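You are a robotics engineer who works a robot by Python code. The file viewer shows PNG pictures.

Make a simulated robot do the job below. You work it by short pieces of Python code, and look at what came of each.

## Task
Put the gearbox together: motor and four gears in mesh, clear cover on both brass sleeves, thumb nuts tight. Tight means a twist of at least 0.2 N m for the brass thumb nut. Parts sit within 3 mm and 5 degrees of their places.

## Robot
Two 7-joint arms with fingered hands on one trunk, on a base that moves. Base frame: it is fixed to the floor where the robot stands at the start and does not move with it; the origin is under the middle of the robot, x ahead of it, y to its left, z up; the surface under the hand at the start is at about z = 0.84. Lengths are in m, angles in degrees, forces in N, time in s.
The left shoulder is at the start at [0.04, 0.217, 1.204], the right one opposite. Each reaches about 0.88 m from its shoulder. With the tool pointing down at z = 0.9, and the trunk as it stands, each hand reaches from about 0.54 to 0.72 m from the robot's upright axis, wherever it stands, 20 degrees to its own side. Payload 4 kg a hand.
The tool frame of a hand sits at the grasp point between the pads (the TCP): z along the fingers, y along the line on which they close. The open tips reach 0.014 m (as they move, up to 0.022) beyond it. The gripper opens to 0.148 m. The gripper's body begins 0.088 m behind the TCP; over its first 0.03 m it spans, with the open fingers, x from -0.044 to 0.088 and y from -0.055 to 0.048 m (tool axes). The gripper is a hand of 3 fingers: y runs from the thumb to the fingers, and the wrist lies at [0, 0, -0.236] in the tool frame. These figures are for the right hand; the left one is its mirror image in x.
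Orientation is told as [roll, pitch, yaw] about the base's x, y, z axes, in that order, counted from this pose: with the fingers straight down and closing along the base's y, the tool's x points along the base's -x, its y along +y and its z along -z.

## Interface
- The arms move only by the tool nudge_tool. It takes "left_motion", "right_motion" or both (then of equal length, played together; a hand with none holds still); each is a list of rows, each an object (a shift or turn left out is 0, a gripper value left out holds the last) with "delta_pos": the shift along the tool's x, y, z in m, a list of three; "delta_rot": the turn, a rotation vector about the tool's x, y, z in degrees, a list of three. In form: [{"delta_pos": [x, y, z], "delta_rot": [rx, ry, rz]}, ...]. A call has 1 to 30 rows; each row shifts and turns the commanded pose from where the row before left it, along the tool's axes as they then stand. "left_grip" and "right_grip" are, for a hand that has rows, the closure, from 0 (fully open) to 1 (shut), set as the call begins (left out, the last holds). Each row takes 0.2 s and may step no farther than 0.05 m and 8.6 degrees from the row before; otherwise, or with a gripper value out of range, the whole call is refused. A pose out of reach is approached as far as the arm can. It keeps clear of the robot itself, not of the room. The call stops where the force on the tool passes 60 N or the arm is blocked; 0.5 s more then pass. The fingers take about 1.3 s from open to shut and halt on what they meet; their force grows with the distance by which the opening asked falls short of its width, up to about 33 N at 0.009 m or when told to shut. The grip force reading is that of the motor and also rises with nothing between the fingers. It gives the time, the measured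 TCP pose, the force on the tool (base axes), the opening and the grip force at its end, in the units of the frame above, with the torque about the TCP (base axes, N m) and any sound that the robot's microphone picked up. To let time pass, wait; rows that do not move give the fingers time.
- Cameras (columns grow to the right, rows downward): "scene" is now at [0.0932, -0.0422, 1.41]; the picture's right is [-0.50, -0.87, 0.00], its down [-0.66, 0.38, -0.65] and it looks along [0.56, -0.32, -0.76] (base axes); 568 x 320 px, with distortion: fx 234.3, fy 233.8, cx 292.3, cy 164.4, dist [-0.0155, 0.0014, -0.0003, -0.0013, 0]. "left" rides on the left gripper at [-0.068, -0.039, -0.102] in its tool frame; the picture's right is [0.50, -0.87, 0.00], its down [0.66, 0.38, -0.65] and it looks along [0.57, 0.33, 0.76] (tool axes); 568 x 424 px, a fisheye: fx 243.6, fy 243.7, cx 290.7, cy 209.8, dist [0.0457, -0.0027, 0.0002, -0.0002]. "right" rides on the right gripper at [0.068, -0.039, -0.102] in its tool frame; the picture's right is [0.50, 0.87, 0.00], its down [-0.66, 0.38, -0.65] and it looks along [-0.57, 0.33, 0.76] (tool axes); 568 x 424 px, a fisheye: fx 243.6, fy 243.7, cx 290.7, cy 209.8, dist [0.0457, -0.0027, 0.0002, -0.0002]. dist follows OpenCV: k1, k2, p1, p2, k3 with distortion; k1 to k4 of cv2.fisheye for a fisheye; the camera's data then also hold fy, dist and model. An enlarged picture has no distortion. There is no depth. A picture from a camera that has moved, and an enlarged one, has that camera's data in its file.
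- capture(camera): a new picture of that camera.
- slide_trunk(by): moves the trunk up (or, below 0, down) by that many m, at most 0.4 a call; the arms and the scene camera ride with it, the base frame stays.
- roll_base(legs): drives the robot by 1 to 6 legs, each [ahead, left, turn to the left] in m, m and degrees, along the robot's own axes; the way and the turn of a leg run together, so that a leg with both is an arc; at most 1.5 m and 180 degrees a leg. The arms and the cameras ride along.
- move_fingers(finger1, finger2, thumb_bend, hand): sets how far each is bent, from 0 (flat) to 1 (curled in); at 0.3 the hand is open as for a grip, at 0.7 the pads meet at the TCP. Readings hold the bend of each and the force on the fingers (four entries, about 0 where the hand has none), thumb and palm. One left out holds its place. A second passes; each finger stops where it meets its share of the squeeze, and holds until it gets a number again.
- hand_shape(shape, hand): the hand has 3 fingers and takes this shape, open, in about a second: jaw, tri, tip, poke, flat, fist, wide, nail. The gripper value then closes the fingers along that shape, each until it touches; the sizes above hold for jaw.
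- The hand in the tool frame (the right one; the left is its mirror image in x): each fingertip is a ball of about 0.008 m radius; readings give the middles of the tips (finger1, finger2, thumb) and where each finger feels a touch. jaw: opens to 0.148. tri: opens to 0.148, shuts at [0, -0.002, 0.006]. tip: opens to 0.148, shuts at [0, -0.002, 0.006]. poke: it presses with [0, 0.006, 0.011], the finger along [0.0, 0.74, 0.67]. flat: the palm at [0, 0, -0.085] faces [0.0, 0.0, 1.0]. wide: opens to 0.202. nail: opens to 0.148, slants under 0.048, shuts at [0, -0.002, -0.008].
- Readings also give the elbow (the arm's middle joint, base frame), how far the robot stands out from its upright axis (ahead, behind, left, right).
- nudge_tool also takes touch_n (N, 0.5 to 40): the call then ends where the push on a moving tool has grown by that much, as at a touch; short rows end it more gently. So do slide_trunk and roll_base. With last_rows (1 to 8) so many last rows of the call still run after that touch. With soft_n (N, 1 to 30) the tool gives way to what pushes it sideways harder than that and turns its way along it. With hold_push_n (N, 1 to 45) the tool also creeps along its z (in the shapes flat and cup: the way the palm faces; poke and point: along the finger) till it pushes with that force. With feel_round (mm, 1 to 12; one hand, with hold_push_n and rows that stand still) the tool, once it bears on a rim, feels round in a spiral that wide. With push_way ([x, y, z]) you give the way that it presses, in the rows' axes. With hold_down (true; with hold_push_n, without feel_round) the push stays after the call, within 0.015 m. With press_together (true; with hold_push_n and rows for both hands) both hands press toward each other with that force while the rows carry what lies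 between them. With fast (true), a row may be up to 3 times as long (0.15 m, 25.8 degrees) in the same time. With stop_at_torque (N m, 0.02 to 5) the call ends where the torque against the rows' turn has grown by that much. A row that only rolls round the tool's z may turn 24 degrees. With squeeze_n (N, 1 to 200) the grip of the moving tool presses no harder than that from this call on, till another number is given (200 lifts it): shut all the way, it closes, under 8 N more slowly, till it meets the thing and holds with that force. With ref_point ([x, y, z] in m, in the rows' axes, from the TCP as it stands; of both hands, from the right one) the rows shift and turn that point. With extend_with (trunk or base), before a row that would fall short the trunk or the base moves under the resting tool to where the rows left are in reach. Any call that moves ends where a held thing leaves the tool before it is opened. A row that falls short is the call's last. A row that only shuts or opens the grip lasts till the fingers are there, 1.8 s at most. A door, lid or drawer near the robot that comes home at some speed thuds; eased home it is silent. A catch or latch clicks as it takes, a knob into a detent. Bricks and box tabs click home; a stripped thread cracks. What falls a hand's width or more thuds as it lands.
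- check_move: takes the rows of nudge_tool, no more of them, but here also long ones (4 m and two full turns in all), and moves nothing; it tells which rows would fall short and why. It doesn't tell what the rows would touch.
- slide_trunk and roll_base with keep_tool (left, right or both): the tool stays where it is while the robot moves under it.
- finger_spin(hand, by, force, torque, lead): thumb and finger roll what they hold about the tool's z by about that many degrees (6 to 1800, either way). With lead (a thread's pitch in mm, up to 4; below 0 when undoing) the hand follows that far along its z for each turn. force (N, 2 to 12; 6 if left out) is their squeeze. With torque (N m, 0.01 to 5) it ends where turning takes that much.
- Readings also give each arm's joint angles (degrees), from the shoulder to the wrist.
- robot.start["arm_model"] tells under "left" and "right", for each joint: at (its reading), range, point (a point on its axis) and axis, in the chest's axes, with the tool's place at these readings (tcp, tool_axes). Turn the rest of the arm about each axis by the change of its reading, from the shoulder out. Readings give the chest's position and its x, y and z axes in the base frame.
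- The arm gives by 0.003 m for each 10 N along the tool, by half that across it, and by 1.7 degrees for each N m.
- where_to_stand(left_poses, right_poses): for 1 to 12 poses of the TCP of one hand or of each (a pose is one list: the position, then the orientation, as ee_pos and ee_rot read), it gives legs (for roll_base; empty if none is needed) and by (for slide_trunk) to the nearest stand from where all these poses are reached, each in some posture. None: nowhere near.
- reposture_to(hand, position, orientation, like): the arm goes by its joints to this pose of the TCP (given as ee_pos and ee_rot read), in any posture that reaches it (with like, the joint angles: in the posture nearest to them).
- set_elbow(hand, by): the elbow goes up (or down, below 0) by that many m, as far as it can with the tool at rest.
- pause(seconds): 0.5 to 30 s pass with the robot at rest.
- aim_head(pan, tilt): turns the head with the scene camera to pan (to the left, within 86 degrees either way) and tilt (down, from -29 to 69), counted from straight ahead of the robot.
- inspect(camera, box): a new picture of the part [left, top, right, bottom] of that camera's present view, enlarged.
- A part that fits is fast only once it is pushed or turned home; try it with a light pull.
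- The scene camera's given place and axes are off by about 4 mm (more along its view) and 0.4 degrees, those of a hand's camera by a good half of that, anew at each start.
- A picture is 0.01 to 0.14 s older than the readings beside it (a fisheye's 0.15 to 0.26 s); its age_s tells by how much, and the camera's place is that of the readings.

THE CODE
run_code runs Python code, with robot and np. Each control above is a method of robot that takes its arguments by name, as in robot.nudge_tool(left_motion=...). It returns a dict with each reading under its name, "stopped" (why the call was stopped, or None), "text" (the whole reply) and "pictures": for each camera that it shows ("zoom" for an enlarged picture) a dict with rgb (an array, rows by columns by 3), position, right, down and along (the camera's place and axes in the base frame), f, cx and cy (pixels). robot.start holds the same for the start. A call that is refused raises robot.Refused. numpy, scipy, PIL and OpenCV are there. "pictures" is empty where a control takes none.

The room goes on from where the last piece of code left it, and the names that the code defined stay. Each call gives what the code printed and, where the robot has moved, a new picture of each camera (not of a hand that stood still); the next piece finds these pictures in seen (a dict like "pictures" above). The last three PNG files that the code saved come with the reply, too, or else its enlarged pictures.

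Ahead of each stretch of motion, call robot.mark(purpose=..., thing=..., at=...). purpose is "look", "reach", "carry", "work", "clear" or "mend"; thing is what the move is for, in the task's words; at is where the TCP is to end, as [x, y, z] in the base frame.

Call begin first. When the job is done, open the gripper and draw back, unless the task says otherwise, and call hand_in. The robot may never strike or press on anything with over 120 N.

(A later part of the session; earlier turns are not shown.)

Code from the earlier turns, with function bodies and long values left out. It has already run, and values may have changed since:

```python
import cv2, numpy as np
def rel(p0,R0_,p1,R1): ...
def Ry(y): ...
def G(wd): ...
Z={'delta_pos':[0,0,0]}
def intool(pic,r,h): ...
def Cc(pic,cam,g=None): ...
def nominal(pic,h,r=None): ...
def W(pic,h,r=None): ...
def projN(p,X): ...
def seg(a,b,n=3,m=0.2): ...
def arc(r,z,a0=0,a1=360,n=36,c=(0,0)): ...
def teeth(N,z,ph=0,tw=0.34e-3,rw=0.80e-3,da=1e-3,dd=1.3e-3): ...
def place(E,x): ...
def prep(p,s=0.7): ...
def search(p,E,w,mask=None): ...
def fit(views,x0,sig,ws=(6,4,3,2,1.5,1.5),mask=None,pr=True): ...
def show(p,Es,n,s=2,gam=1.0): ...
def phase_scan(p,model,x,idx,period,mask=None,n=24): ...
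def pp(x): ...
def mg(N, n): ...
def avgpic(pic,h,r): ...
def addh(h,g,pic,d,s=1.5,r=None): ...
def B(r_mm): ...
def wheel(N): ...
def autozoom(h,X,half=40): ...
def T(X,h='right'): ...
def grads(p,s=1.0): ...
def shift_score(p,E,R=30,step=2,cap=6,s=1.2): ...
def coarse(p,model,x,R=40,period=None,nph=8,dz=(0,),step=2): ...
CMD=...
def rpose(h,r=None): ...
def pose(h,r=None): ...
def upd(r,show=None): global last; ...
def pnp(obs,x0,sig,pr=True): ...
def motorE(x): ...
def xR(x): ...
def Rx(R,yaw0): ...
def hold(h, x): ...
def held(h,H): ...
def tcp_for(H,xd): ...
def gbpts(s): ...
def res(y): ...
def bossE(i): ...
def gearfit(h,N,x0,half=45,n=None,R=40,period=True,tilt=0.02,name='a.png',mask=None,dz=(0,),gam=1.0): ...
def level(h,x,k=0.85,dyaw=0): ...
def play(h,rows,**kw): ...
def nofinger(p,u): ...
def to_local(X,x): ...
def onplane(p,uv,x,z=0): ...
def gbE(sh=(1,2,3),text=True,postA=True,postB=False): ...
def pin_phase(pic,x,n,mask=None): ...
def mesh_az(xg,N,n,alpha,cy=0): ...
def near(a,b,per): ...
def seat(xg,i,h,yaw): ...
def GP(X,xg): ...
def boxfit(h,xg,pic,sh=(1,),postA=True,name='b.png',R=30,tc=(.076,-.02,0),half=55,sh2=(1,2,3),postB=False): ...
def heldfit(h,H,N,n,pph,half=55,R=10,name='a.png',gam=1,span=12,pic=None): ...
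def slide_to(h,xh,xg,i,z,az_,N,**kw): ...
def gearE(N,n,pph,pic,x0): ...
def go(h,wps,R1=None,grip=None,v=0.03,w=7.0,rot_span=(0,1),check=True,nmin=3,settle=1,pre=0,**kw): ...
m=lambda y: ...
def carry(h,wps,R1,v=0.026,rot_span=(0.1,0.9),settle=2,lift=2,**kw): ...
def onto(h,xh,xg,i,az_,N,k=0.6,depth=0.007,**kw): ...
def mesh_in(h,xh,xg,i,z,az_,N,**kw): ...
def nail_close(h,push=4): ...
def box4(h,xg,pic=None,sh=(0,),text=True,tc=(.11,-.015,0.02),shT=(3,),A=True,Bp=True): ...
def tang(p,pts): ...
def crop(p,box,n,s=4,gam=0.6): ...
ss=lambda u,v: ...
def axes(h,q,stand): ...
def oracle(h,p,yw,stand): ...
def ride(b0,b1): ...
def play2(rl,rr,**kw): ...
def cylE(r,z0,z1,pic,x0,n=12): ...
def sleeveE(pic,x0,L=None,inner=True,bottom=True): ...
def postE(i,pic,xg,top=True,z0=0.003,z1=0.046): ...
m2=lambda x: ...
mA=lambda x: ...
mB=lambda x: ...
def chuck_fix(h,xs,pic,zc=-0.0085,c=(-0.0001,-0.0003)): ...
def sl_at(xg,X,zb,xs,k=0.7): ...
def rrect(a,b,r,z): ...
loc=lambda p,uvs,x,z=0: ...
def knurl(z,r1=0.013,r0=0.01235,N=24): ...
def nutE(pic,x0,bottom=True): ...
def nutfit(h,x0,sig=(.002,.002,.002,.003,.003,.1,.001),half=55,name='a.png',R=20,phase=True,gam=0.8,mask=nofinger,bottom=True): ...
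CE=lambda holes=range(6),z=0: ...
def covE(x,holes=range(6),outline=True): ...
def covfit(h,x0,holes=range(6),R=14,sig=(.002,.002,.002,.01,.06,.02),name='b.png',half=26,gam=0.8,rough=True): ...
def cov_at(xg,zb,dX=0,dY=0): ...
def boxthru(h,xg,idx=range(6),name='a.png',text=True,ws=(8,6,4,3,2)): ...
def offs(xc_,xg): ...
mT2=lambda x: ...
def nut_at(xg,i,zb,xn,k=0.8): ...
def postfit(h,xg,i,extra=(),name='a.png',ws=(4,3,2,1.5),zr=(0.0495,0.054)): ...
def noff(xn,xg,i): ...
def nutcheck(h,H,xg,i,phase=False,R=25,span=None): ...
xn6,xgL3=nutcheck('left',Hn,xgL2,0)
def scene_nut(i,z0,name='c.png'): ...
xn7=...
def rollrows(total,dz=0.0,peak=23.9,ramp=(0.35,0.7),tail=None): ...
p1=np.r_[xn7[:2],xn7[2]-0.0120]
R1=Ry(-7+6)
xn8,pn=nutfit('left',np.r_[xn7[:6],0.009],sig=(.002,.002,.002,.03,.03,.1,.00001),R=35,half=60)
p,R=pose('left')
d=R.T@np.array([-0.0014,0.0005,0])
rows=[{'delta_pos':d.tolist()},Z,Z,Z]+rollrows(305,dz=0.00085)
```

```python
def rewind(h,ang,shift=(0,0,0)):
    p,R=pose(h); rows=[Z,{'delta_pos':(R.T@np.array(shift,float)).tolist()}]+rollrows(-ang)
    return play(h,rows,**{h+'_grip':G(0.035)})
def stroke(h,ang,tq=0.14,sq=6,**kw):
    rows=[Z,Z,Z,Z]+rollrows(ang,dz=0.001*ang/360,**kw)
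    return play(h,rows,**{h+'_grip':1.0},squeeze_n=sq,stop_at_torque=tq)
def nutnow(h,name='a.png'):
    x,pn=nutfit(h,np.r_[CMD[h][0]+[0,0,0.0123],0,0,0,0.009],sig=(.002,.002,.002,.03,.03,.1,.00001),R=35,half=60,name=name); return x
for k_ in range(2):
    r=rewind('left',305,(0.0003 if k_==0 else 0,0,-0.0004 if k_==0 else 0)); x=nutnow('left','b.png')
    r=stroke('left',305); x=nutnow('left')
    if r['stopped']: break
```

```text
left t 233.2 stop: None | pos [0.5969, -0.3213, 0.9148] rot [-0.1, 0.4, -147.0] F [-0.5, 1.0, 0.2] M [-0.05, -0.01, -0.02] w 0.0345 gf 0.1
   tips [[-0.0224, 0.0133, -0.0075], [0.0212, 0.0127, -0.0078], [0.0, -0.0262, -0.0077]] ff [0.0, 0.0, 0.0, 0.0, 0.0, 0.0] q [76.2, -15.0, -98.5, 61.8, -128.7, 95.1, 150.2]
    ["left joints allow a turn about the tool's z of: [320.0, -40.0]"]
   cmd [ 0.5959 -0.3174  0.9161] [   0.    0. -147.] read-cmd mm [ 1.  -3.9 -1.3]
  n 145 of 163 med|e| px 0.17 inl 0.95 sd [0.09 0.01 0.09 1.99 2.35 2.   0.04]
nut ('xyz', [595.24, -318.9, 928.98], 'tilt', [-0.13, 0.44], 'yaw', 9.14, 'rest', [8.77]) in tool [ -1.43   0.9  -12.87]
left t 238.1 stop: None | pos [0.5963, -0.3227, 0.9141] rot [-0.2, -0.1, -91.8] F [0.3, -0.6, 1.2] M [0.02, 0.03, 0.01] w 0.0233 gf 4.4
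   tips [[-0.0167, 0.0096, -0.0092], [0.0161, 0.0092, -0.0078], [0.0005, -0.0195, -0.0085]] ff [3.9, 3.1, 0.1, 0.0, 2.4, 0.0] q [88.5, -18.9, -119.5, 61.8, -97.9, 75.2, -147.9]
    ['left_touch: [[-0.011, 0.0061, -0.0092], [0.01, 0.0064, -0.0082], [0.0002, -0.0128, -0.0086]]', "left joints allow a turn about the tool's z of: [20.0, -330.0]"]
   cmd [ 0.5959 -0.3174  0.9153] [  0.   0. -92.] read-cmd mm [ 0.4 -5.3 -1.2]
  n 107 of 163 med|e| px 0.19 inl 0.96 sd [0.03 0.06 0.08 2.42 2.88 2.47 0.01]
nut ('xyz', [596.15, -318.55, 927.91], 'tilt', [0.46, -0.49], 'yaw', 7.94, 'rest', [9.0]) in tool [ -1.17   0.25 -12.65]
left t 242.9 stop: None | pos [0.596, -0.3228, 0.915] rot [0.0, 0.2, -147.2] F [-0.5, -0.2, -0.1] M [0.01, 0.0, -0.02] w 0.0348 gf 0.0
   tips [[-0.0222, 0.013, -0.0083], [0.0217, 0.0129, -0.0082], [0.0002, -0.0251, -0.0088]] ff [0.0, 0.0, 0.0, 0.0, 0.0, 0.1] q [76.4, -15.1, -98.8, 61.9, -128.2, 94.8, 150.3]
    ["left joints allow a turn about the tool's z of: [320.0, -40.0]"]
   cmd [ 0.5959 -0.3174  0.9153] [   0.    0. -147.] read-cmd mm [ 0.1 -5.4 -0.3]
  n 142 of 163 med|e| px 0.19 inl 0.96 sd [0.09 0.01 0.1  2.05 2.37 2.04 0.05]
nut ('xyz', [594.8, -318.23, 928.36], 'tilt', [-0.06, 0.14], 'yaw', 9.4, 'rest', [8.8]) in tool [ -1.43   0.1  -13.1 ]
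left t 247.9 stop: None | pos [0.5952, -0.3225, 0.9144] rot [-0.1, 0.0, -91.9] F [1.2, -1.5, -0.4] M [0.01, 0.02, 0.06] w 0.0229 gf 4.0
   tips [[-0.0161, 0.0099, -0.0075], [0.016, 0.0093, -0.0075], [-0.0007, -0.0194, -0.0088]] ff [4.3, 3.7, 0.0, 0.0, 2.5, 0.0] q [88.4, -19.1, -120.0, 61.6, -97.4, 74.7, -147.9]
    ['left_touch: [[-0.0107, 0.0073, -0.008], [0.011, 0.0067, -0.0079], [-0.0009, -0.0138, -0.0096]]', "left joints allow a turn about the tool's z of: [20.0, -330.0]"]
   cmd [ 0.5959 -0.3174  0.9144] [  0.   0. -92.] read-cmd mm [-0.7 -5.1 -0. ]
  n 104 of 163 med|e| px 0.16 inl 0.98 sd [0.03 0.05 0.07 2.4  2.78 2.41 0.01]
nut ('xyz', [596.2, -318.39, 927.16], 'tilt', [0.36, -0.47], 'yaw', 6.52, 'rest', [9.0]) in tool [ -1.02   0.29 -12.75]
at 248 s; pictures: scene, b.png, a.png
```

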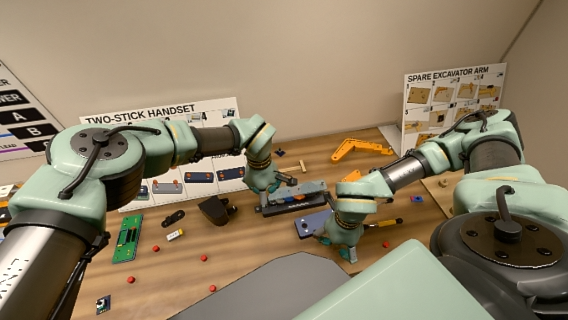

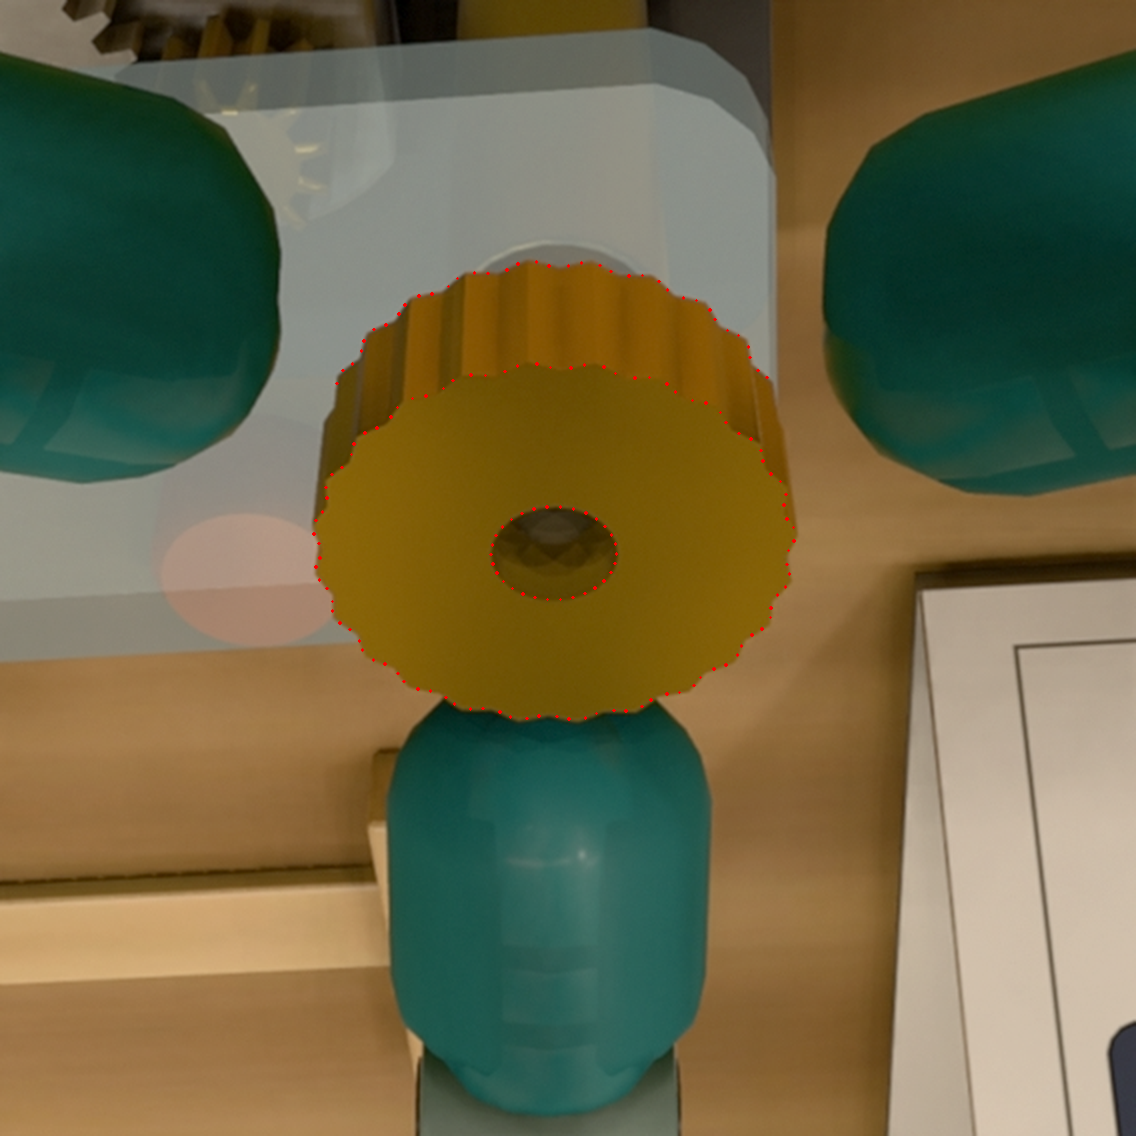

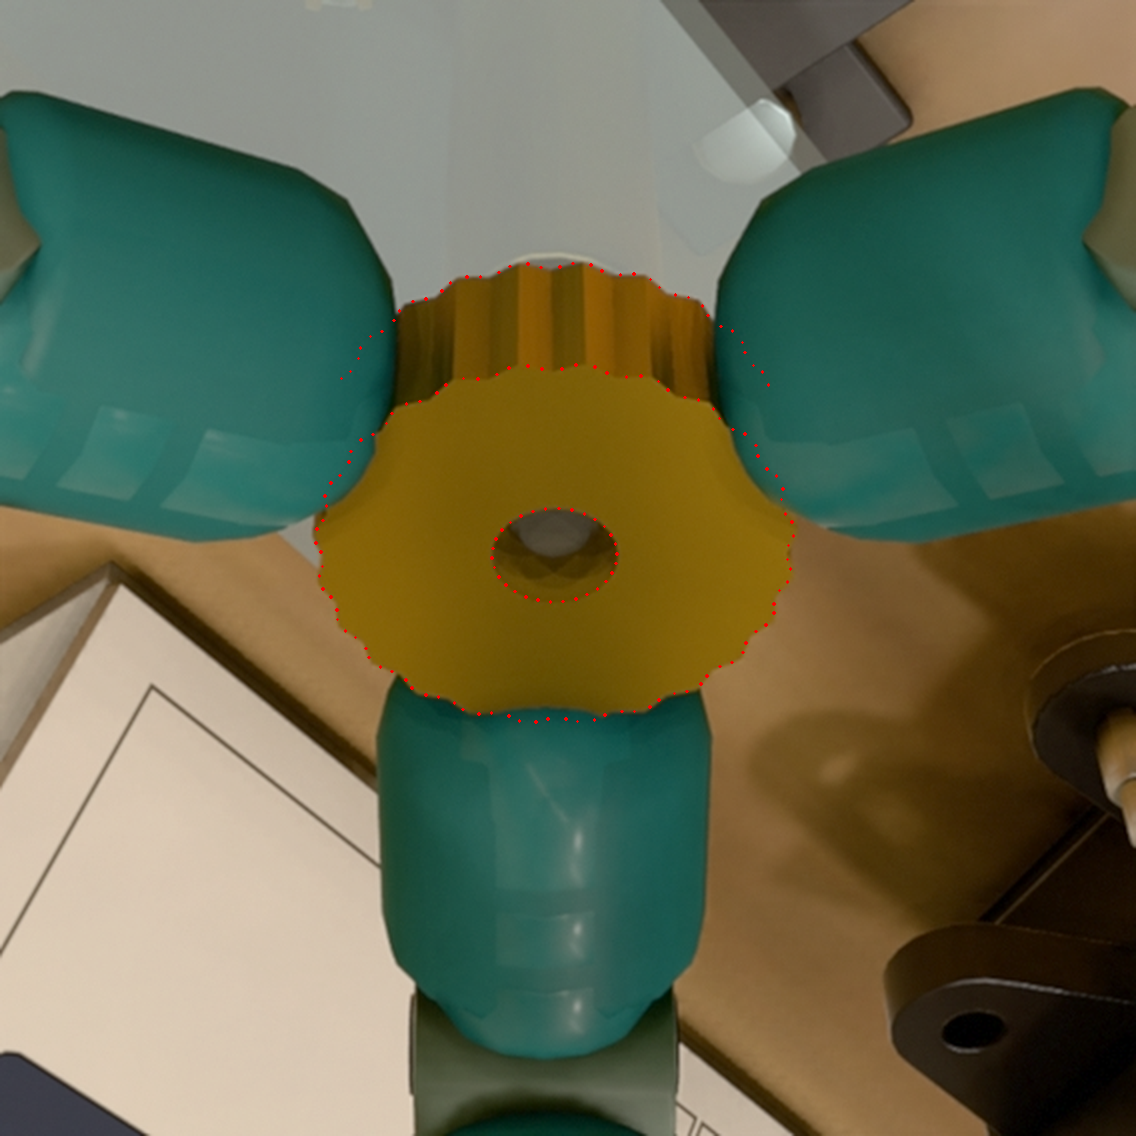

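```python
def postdepth(h,x,name='c.png'):
    pic=W(autozoom(h,x[:3],24),h); m0=lambda y: place(arc(0.00335,0,n=40),y)
    x=fit([(pic,m0)],x[:6],[.0005,.0005,.0001,0,0,0],ws=(5,3,2),pr=False)
    v=to_local(pic['position'],x); a0=np.degrees(np.arctan2(v[1],v[0])); best=[]
    for d_ in np.arange(0.2,4.5,0.1)*1e-3:
        E=place(arc(0.002,-d_,a0+120,a0+240,20),x); sc,D=shift_score(pic,E,2,1); best.append((sc,d_))
    d_=max(best)[1]; print('post top',round(d_*1000,1),'mm under the nut top'); show(pic,[m0(x),place(arc(0.002,-d_),x)],name,1,0.6); return d_
postdepth('left',x)
r=rewind('left',305)
r=stroke('left',305,tq=0.1); x=nutnow('left'); postdepth('left',x,'b.png')
```

```text
post top 2.6 mm under the nut top
left t 252.8 stop: None | pos [0.5954, -0.3224, 0.9142] rot [-0.1, 0.3, -146.8] F [0.9, -0.2, -0.2] M [0.0, 0.0, -0.01] w 0.0338 gf 0.1
   tips [[-0.0214, 0.0128, -0.0074], [0.022, 0.0131, -0.0077], [-0.0011, -0.0249, -0.0089]] ff [0.0, 0.1, 0.0, 0.0, 0.1, 0.0] q [76.1, -15.2, -99.1, 61.4, -128.1, 94.4, 150.4]
    ["left joints allow a turn about the tool's z of: [320.0, -40.0]"]
   cmd [ 0.5959 -0.3174  0.9144] [   0.    0. -147.] read-cmd mm [-0.5 -5.  -0.2]
left t 258.0 stop: stopped in row 19 (left hand): the torque grew by the amount asked; the commanded pose is now the measured one | pos [0.5971, -0.3219, 0.9133] rot [0.0, 0.0, -91.0] F [1.3, 1.4, 0.1] M [0.0, -0.03, 0.13] w 0.0226 gf 5.9
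   tips [[-0.0169, 0.0084, -0.0087], [0.0156, 0.008, -0.0096], [-0.0007, -0.0194, -0.0085]] ff [5.5, 5.2, 0.0, 0.0, 2.6, 0.1] q [88.0, -18.8, -119.5, 61.8, -98.4, 75.0, -146.8]
    ['left_touch: [[-0.0118, 0.0056, -0.0077], [0.0111, 0.0059, -0.0087], [0.0002, -0.0132, -0.0095]]', "left joints allow a turn about the tool's z of: [20.0, -340.0]"]
   cmd [ 0.5959 -0.3174  0.9136] [  0.   0. -92.] read-cmd mm [ 1.2 -4.5 -0.3]
   stopped on the line at [ 0.5959 -0.3174  0.9136] [  0.     0.   -91.19]
  n 105 of 163 med|e| px 0.18 inl 0.96 sd [0.03 0.05 0.07 2.57 2.67 2.46 0.01]
nut ('xyz', [596.09, -319.31, 926.44], 'tilt', [0.57, -0.29], 'yaw', 6.62, 'rest', [9.0]) in tool [ -1.94   0.18 -12.86]
post top 1.9 mm under the nut top
at 258 s; pictures: scene, c.png, a.png, b.png
```

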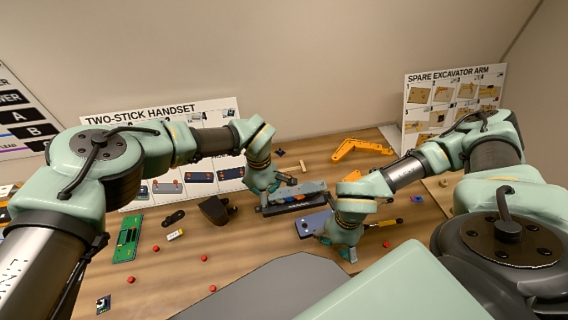

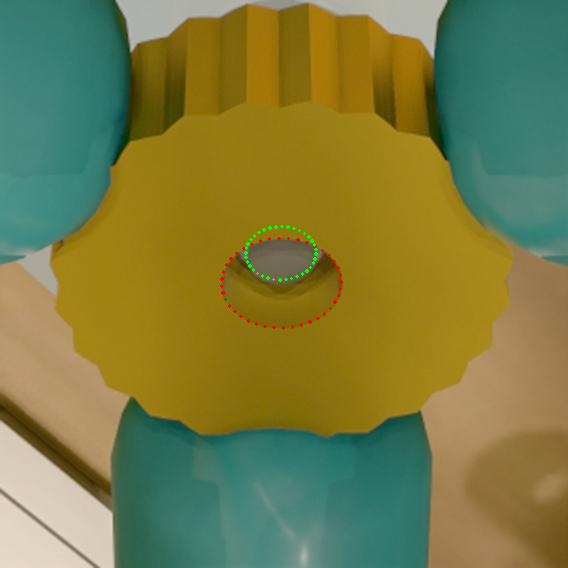

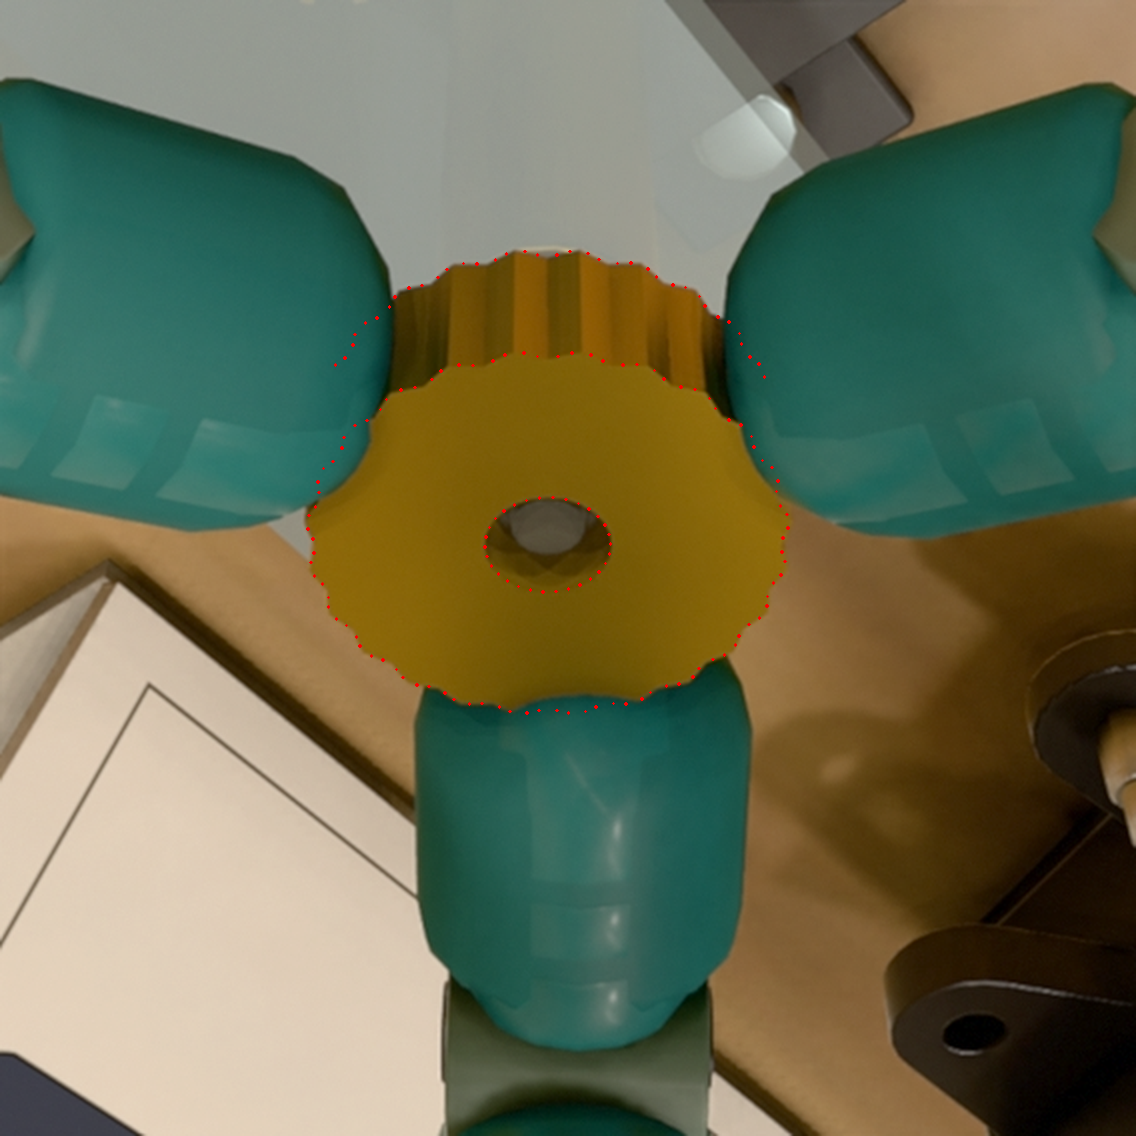

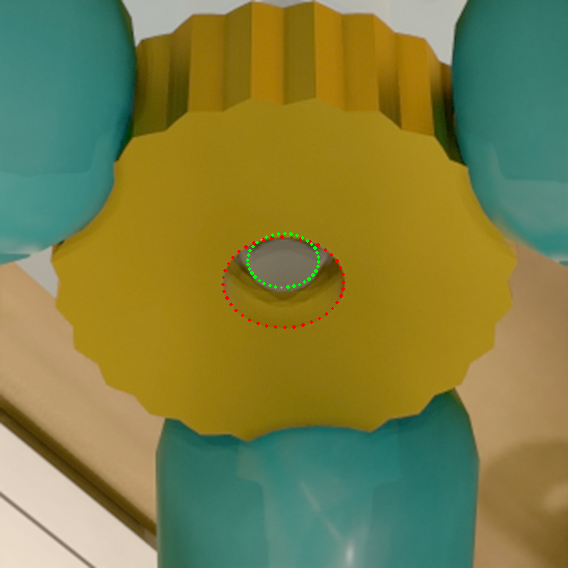

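```python
r=rewind('left',85,(0,0,0.0007)); xa=nutnow('left','b.png')
r=play('left',[Z,Z,Z],left_grip=1.0,squeeze_n=20)
print(r['left_moment'])
r=play('left',[{'delta_rot':[0,0,3.0]}]*26,stop_at_torque=0.3)
xb=nutnow('left'); print('nut turned',(np.degrees(xa[5]-xb[5]))%15,'(mod 15)'); postdepth('left',xb)
print([l for l in r['text'].split('\n') if 'sound' in l.lower() or 'crack' in l.lower() or 'heard' in l.lower()])
```

```text
left t 261.0 stop: None | pos [0.5972, -0.3222, 0.9138] rot [-0.2, 0.0, -5.9] F [-0.1, 0.1, 0.3] M [0.04, 0.05, -0.04] w 0.0333 gf 0.1
   tips [[-0.0213, 0.0117, -0.0075], [0.0214, 0.0139, -0.0074], [-0.0003, -0.0251, -0.0095]] ff [0.1, 0.1, 0.0, 0.0, 0.0, 0.0] q [86.7, -18.1, -116.8, 61.8, -102.1, 77.3, -62.2]
    ["left joints allow a turn about the tool's z of: [110.0, -260.0]"]
   cmd [ 0.5959 -0.3174  0.9143] [ 0.    0.   -6.19] read-cmd mm [ 1.3 -4.8 -0.5]
  n 147 of 163 med|e| px 0.2 inl 0.97 sd [0.07 0.05 0.09 2.17 2.26 1.9  0.05]
nut ('xyz', [597.28, -318.34, 927.1], 'tilt', [0.05, 0.03], 'yaw', 6.79, 'rest', [8.79]) in tool [ -1.43  -0.83 -12.83]
left t 262.4 stop: None | pos [0.5973, -0.3219, 0.9134] rot [-0.1, -0.2, -6.1] F [0.0, 0.2, -0.1] M [-0.03, 0.0, -0.02] w 0.0215 gf 14.2
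   tips [[-0.0153, 0.009, -0.0088], [0.0152, 0.009, -0.0091], [-0.0006, -0.0194, -0.009]] ff [11.9, 10.0, 0.0, 0.0, 10.9, 0.1] q [86.7, -18.0, -116.9, 62.0, -102.1, 77.2, -62.2]
    ['left_mean force: [0.4, -0.09, 0.06]', 'left_touch: [[-0.0106, 0.0057, -0.0092], [0.0115, 0.0052, -0.0088], [0.0001, -0.0142, -0.0088]]', "left joints allow a turn about the tool's z of: [110.0, -260.0]"]
   cmd [ 0.5959 -0.3174  0.9143] [ 0.    0.   -6.19] read-cmd mm [ 1.4 -4.5 -0.9]
[-0.03, 0.0, -0.02]
left t 268.7 stop: stopped in row 17 (left hand): the torque grew by the amount asked; the commanded pose is now the measured one | pos [0.5972, -0.3214, 0.9132] rot [0.2, 0.1, -53.1] F [0.7, -2.3, -0.3] M [-0.02, 0.0, 0.23] w 0.0202 gf 19.4
   tips [[-0.0146, 0.0084, -0.0093], [0.0163, 0.0079, -0.0087], [-0.0005, -0.0182, -0.0087]] ff [18.8, 19.4, 0.0, 0.0, 15.7, 0.0] q [87.7, -18.8, -119.0, 61.5, -99.2, 75.7, -109.2]
    ['left_touch: [[-0.011, 0.0047, -0.0098], [0.0122, 0.0067, -0.0089], [0.0011, -0.0132, -0.0088]]', "left joints allow a turn about the tool's z of: [60.0, -290.0]"]
   cmd [ 0.5959 -0.3174  0.9143] [  0.     0.   -84.19] read-cmd mm [ 1.3 -4.  -1.1]
   stopped on the line at [ 0.5959 -0.3174  0.9143] [  0.     0.   -53.14]
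  n 94 of 163 med|e| px 0.19 inl 0.9 sd [0.02 0.08 0.09 2.5  3.46 2.95 0.01]
nut ('xyz', [596.72, -318.08, 927.23], 'tilt', [0.26, -0.03], 'yaw', 6.86, 'rest', [9.0]) in tool [ -1.04   0.19 -12.96]
nut turned 14.934226684935494 (mod 15)
post top 1.9 mm under the nut top
[]
at 269 s; pictures: scene, left, b.png, a.png, c.png
```

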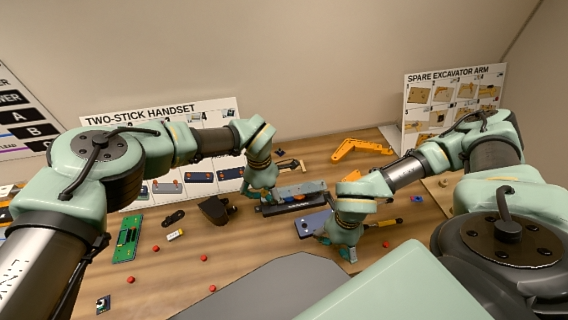

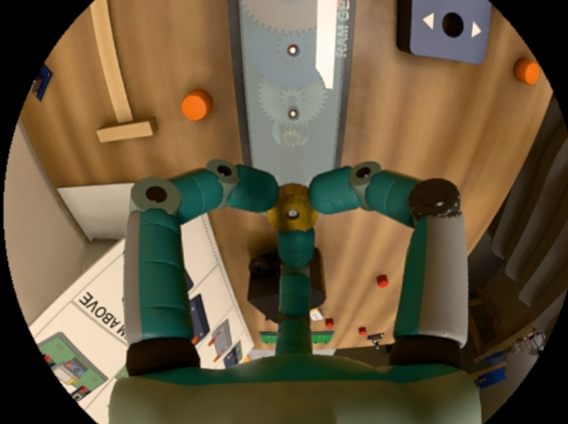

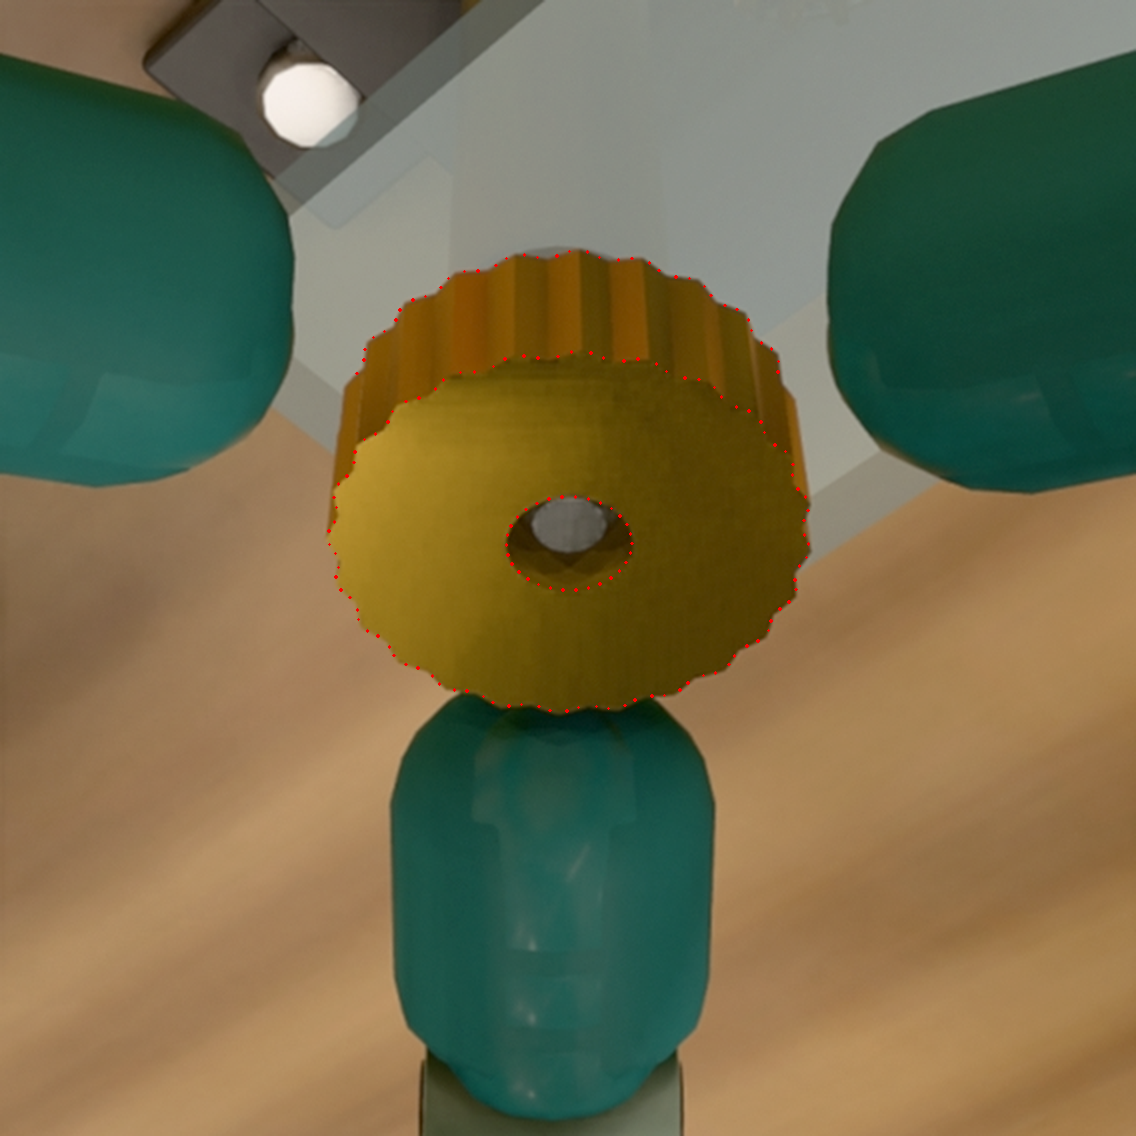

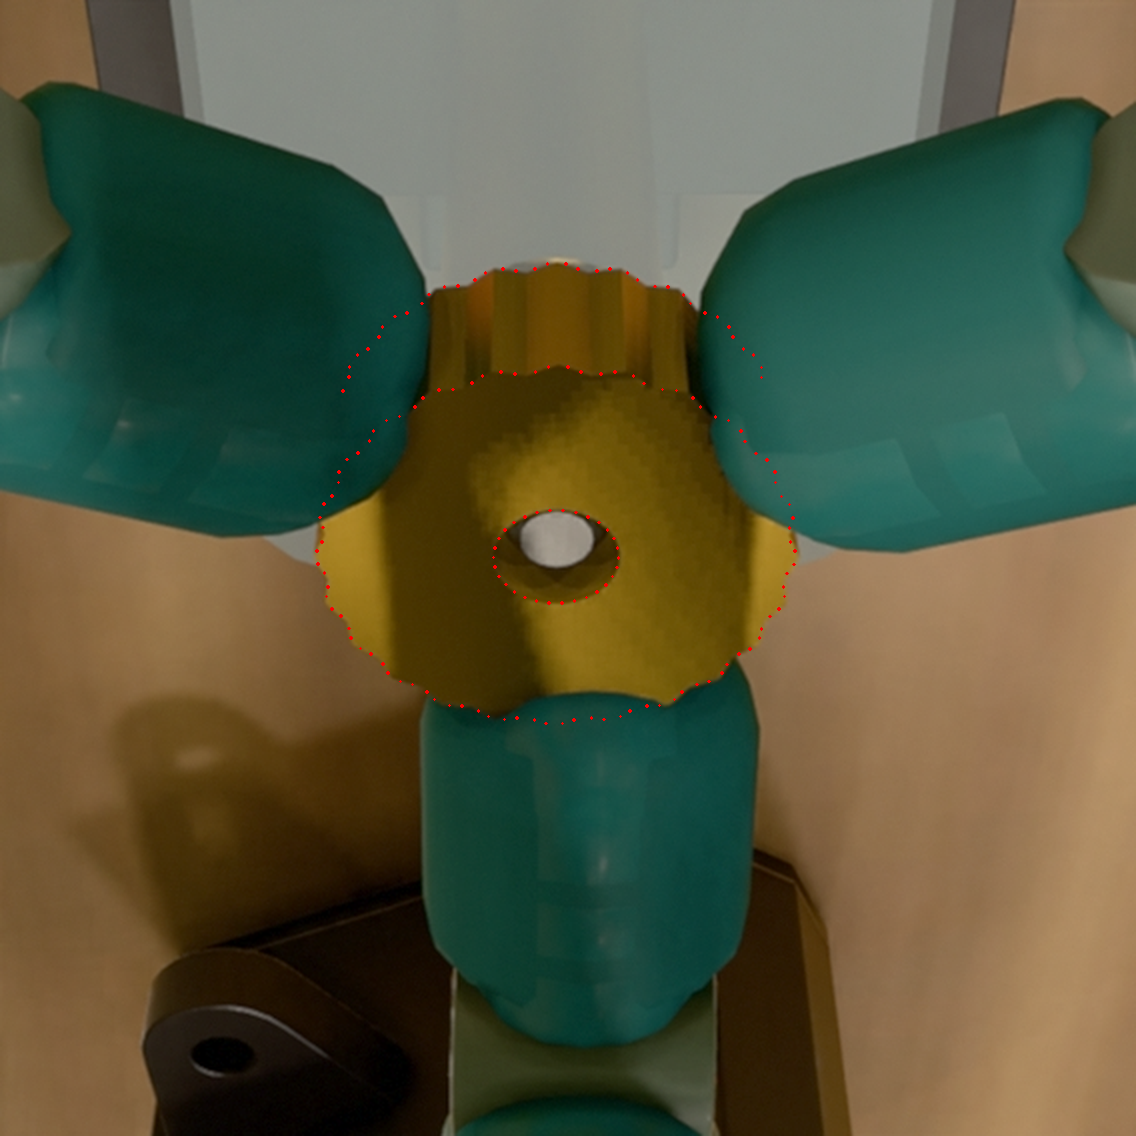

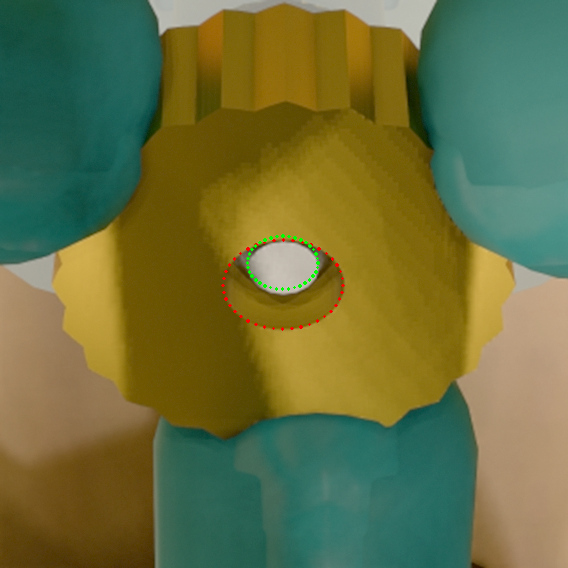

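```python
ms=[]
for i in range(8):
    c=robot.capture(camera='left'); ms.append(c.get('left_moment'))
print(ms, c.get('clock'), list(c.keys())[:8])
```

```text
[None, None, None, None, None, None, None, None] None ['stopped', 'text', 'taken', 'pictures']
at 269 s; pictures: none, as the robot has not moved
```

```python
r=play('left',[{'delta_rot':[0,0,1.5]}]*20,stop_at_torque=0.11)
xc_=nutnow('left'); print('nut turned',(np.degrees(xb[5]-xc_[5]))%15,'(mod 15)')
print([l for l in r['text'].split('\n') if not (l.startswith('left_') or l.startswith('right_'))])
```

```text
left t 273.1 stop: None | pos [0.5987, -0.323, 0.9136] rot [0.0, -0.2, -83.2] F [5.9, -5.5, 0.2] M [0.05, 0.07, 0.23] w 0.021 gf 19.7
   tips [[-0.0129, 0.0076, -0.0089], [0.0154, 0.008, -0.009], [0.0001, -0.0194, -0.0089]] ff [13.6, 17.2, 0.0, 0.0, 21.4, 0.0] q [88.1, -19.2, -119.8, 61.0, -97.6, 74.8, -139.5]
    ['left_touch: [[-0.0091, 0.0054, -0.0091], [0.0122, 0.0066, -0.0095], [0.0004, -0.0148, -0.0081]]', "left joints allow a turn about the tool's z of: [30.0, -320.0]"]
   cmd [ 0.5959 -0.3174  0.9143] [  0.     0.   -83.14] read-cmd mm [ 2.8 -5.6 -0.7]
  n 96 of 163 med|e| px 0.16 inl 0.91 sd [0.03 0.07 0.09 2.29 3.41 2.91 0.01]
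nut ('xyz', [593.83, -317.17, 927.1], 'tilt', [0.31, -0.17], 'yaw', 3.1, 'rest', [9.0]) in tool [  0.45  -2.08 -12.83]
nut turned 3.757395815042445 (mod 15)
['clock: 273.1', "left joints allow a turn about the tool's z of: [30.0, -320.0]", 'trunk travel left (down, up): [-0.464, 0.041]', 'robot x, y, heading: [0.1077, -0.3461, 23.0]', 'stands out: [0.524, 0.276, 0.282, 0.609]', 'chest position: [0.1114, -0.3472, 1.2935]', 'chest axes: [[0.9204, 0.3909, -0.0044], [-0.3908, 0.9204, 0.0036], [0.0055, -0.0016, 1.0]]', 'head pan, tilt: [-29.9, 49.3]']
at 273 s; pictures: scene, left, a.png
```

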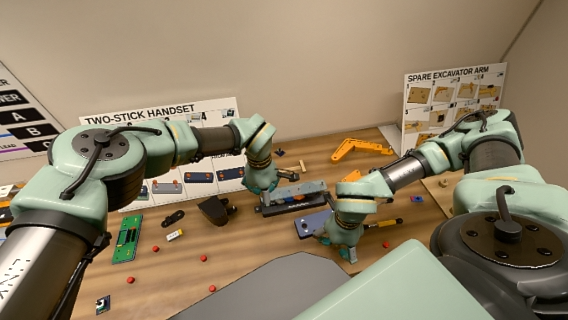

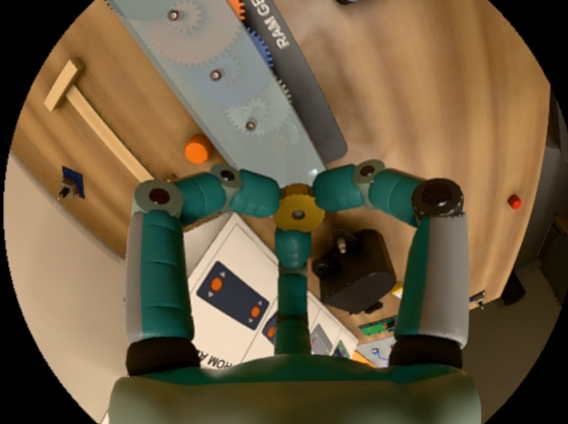

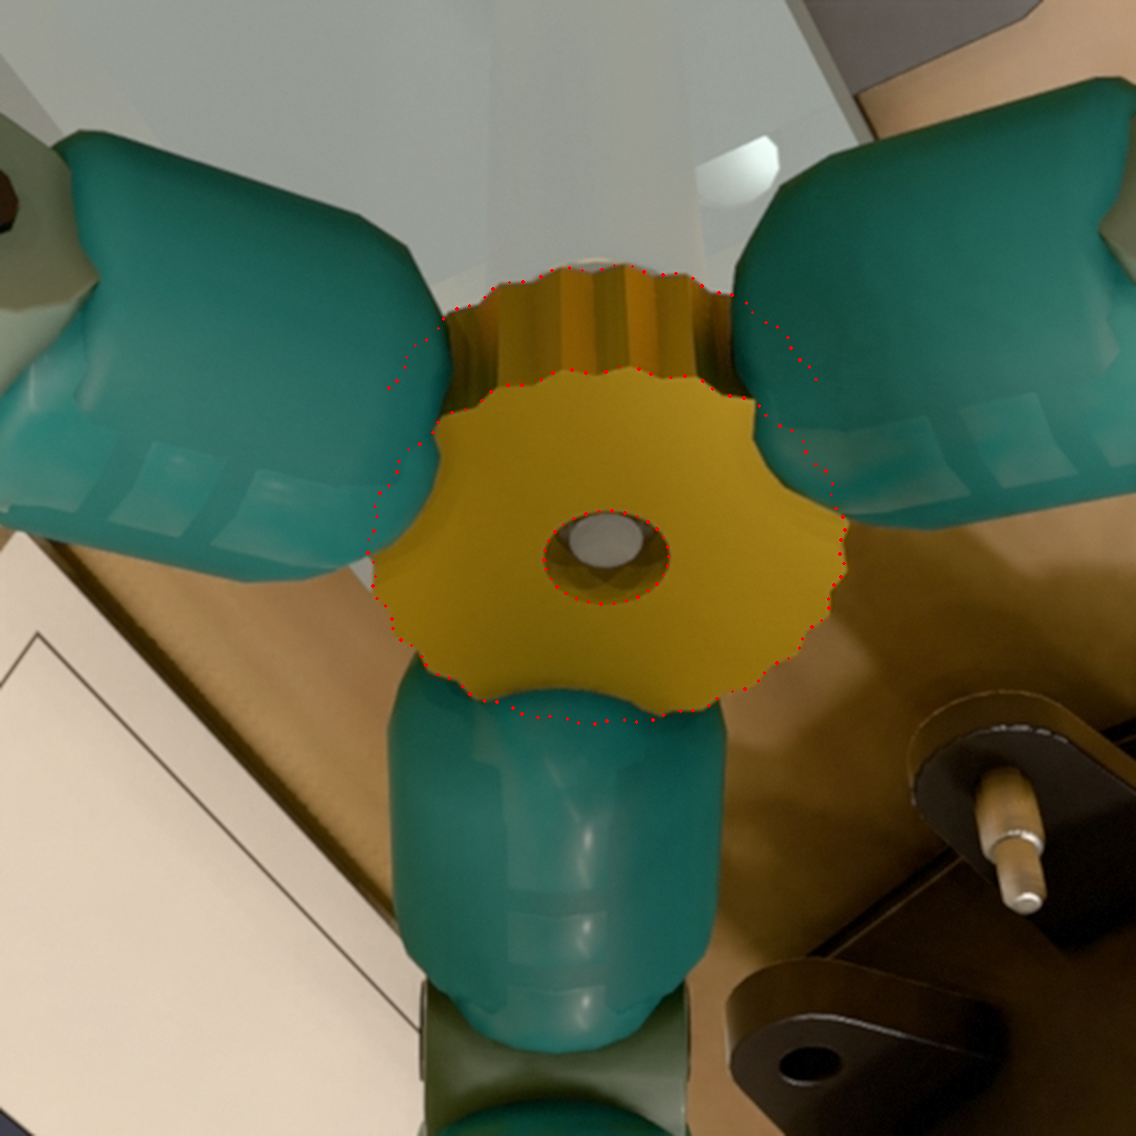

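```python
def nutmeas(h,name='c.png'):
    x=nutnow(h); pic=W(autozoom(h,x[:3],22),h)
    v=to_local(pic['position'],x); a0=np.degrees(np.arctan2(v[1],v[0]))
    m=lambda y: place(np.vstack([arc(0.00335,0,n=60),arc(0.00195,-y[6],a0+90,a0+270,40)]),y)
    y=fit([(pic,m)],np.r_[x[:6],0.0016],[.0005,.0005,.0001,0,0,0,.0005],ws=(7,5,3,2,1.5),pr=False); show(pic,m(y),name,1,0.6)
    print('  post depth',round(y[6]*1000,3),'phase',round(np.degrees(x[5])%15,2)); return x,y[6],pic
mA0=nutmeas('left')
robot.mark(purpose='mend',thing='brass thumb nut',at=rpose('left')[0].tolist())
r=rewind('left',75); mA1=nutmeas('left')
r=play('left',[Z]*6,left_grip=1.0,squeeze_n=200)
robot.mark(purpose='work',thing='brass thumb nut',at=rpose('left')[0].tolist())
r=play('left',[{'delta_rot':[0,0,2.0]}]*22,stop_at_torque=0.35); mA2=nutmeas('left','b.png')
print([l for l in r['text'].split('\n') if not (l.startswith('left_') or l.startswith('right_'))][:3])
```

```text
n 96 of 163 med|e| px 0.17 inl 0.93 sd [0.03 0.07 0.09 2.29 3.32 2.82 0.01]
nut ('xyz', [593.83, -317.17, 927.1], 'tilt', [0.31, -0.2], 'yaw', 3.09, 'rest', [9.0]) in tool [  0.45  -2.07 -12.83]
  post depth 1.448 phase 3.09
left t 276.9 stop: None | pos [0.5958, -0.3233, 0.9131] rot [0.2, 0.0, -8.6] F [-0.3, 0.3, 0.1] M [-0.02, -0.03, 0.0] w 0.0352 gf 0.2
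   tips [[-0.0214, 0.0132, -0.0089], [0.0221, 0.0119, -0.0082], [-0.0003, -0.0265, -0.0084]] ff [0.1, 0.1, 0.0, 0.1, 0.0, 0.1] q [87.2, -18.6, -118.0, 61.5, -100.7, 76.7, -64.7]
    ["left joints allow a turn about the tool's z of: [100.0, -260.0]"]
   cmd [ 0.5959 -0.3174  0.9143] [ 0.    0.   -8.14] read-cmd mm [-0.1 -5.9 -1.2]
  n 145 of 163 med|e| px 0.17 inl 0.93 sd [0.06 0.05 0.08 2.09 2.18 1.8  0.04]
nut ('xyz', [597.21, -317.57, 927.31], 'tilt', [-0.1, 0.12], 'yaw', 5.69, 'rest', [8.83]) in tool [ -1.28  -0.02 -13.03]
  post depth 1.602 phase 5.69
left t 279.1 stop: None | pos [0.5963, -0.3216, 0.9128] rot [0.1, 0.0, -8.7] F [-0.1, 2.5, -0.2] M [-0.02, 0.04, 0.0] w 0.0218 gf 22.7
   tips [[-0.0147, 0.009, -0.0098], [0.0152, 0.009, -0.0096], [-0.0009, -0.0182, -0.0096]] ff [17.6, 19.4, 0.0, 0.1, 17.0, 0.0] q [87.1, -18.6, -118.0, 61.5, -100.8, 76.6, -64.8]
    ['left_mean force: [-0.03, 0.9, 0.08]', 'left_touch: [[-0.0106, 0.0062, -0.0101], [0.0104, 0.0063, -0.0089], [-0.0008, -0.0137, -0.0103]]', "left joints allow a turn about the tool's z of: [100.0, -260.0]"]
   cmd [ 0.5959 -0.3174  0.9143] [ 0.    0.   -8.14] read-cmd mm [ 0.4 -4.2 -1.5]
left t 283.3 stop: stopped in row 14 (left hand): the torque grew by the amount asked; the commanded pose is now the measured one | pos [0.5963, -0.3214, 0.9125] rot [-0.2, -0.2, -33.5] F [-1.9, 2.2, -0.6] M [-0.07, 0.0, 0.37] w 0.0203 gf 32.9
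   tips [[-0.0142, 0.0102, -0.0095], [0.0162, 0.006, -0.0097], [-0.0009, -0.0182, -0.0096]] ff [32.7, 27.9, 0.1, 0.1, 29.1, 0.0] q [87.5, -18.6, -118.8, 61.7, -99.3, 75.4, -89.5]
    ['left_touch: [[-0.0111, 0.007, -0.0092], [0.0111, 0.0036, -0.0105], [0.0008, -0.0131, -0.0094]]', "left joints allow a turn about the tool's z of: [80.0, -270.0]"]
   cmd [ 0.5959 -0.3174  0.9143] [  0.     0.   -52.14] read-cmd mm [ 0.4 -4.  -1.8]
   stopped on the line at [ 0.5959 -0.3174  0.9143] [  0.     0.   -33.54]
  n 94 of 163 med|e| px 0.2 inl 0.93 sd [0.04 0.06 0.09 2.39 3.35 2.73 0.01]
nut ('xyz', [596.95, -318.44, 928.3], 'tilt', [0.79, 0.16], 'yaw', 13.51, 'rest', [9.0]) in tool [ -1.43  -0.35 -14.03]
  post depth 1.431 phase 13.51
['clock: 283.3', "left joints allow a turn about the tool's z of: [80.0, -270.0]", 'trunk travel left (down, up): [-0.464, 0.041]']
at 283 s; pictures: scene, left, c.png, a.png, b.png
```

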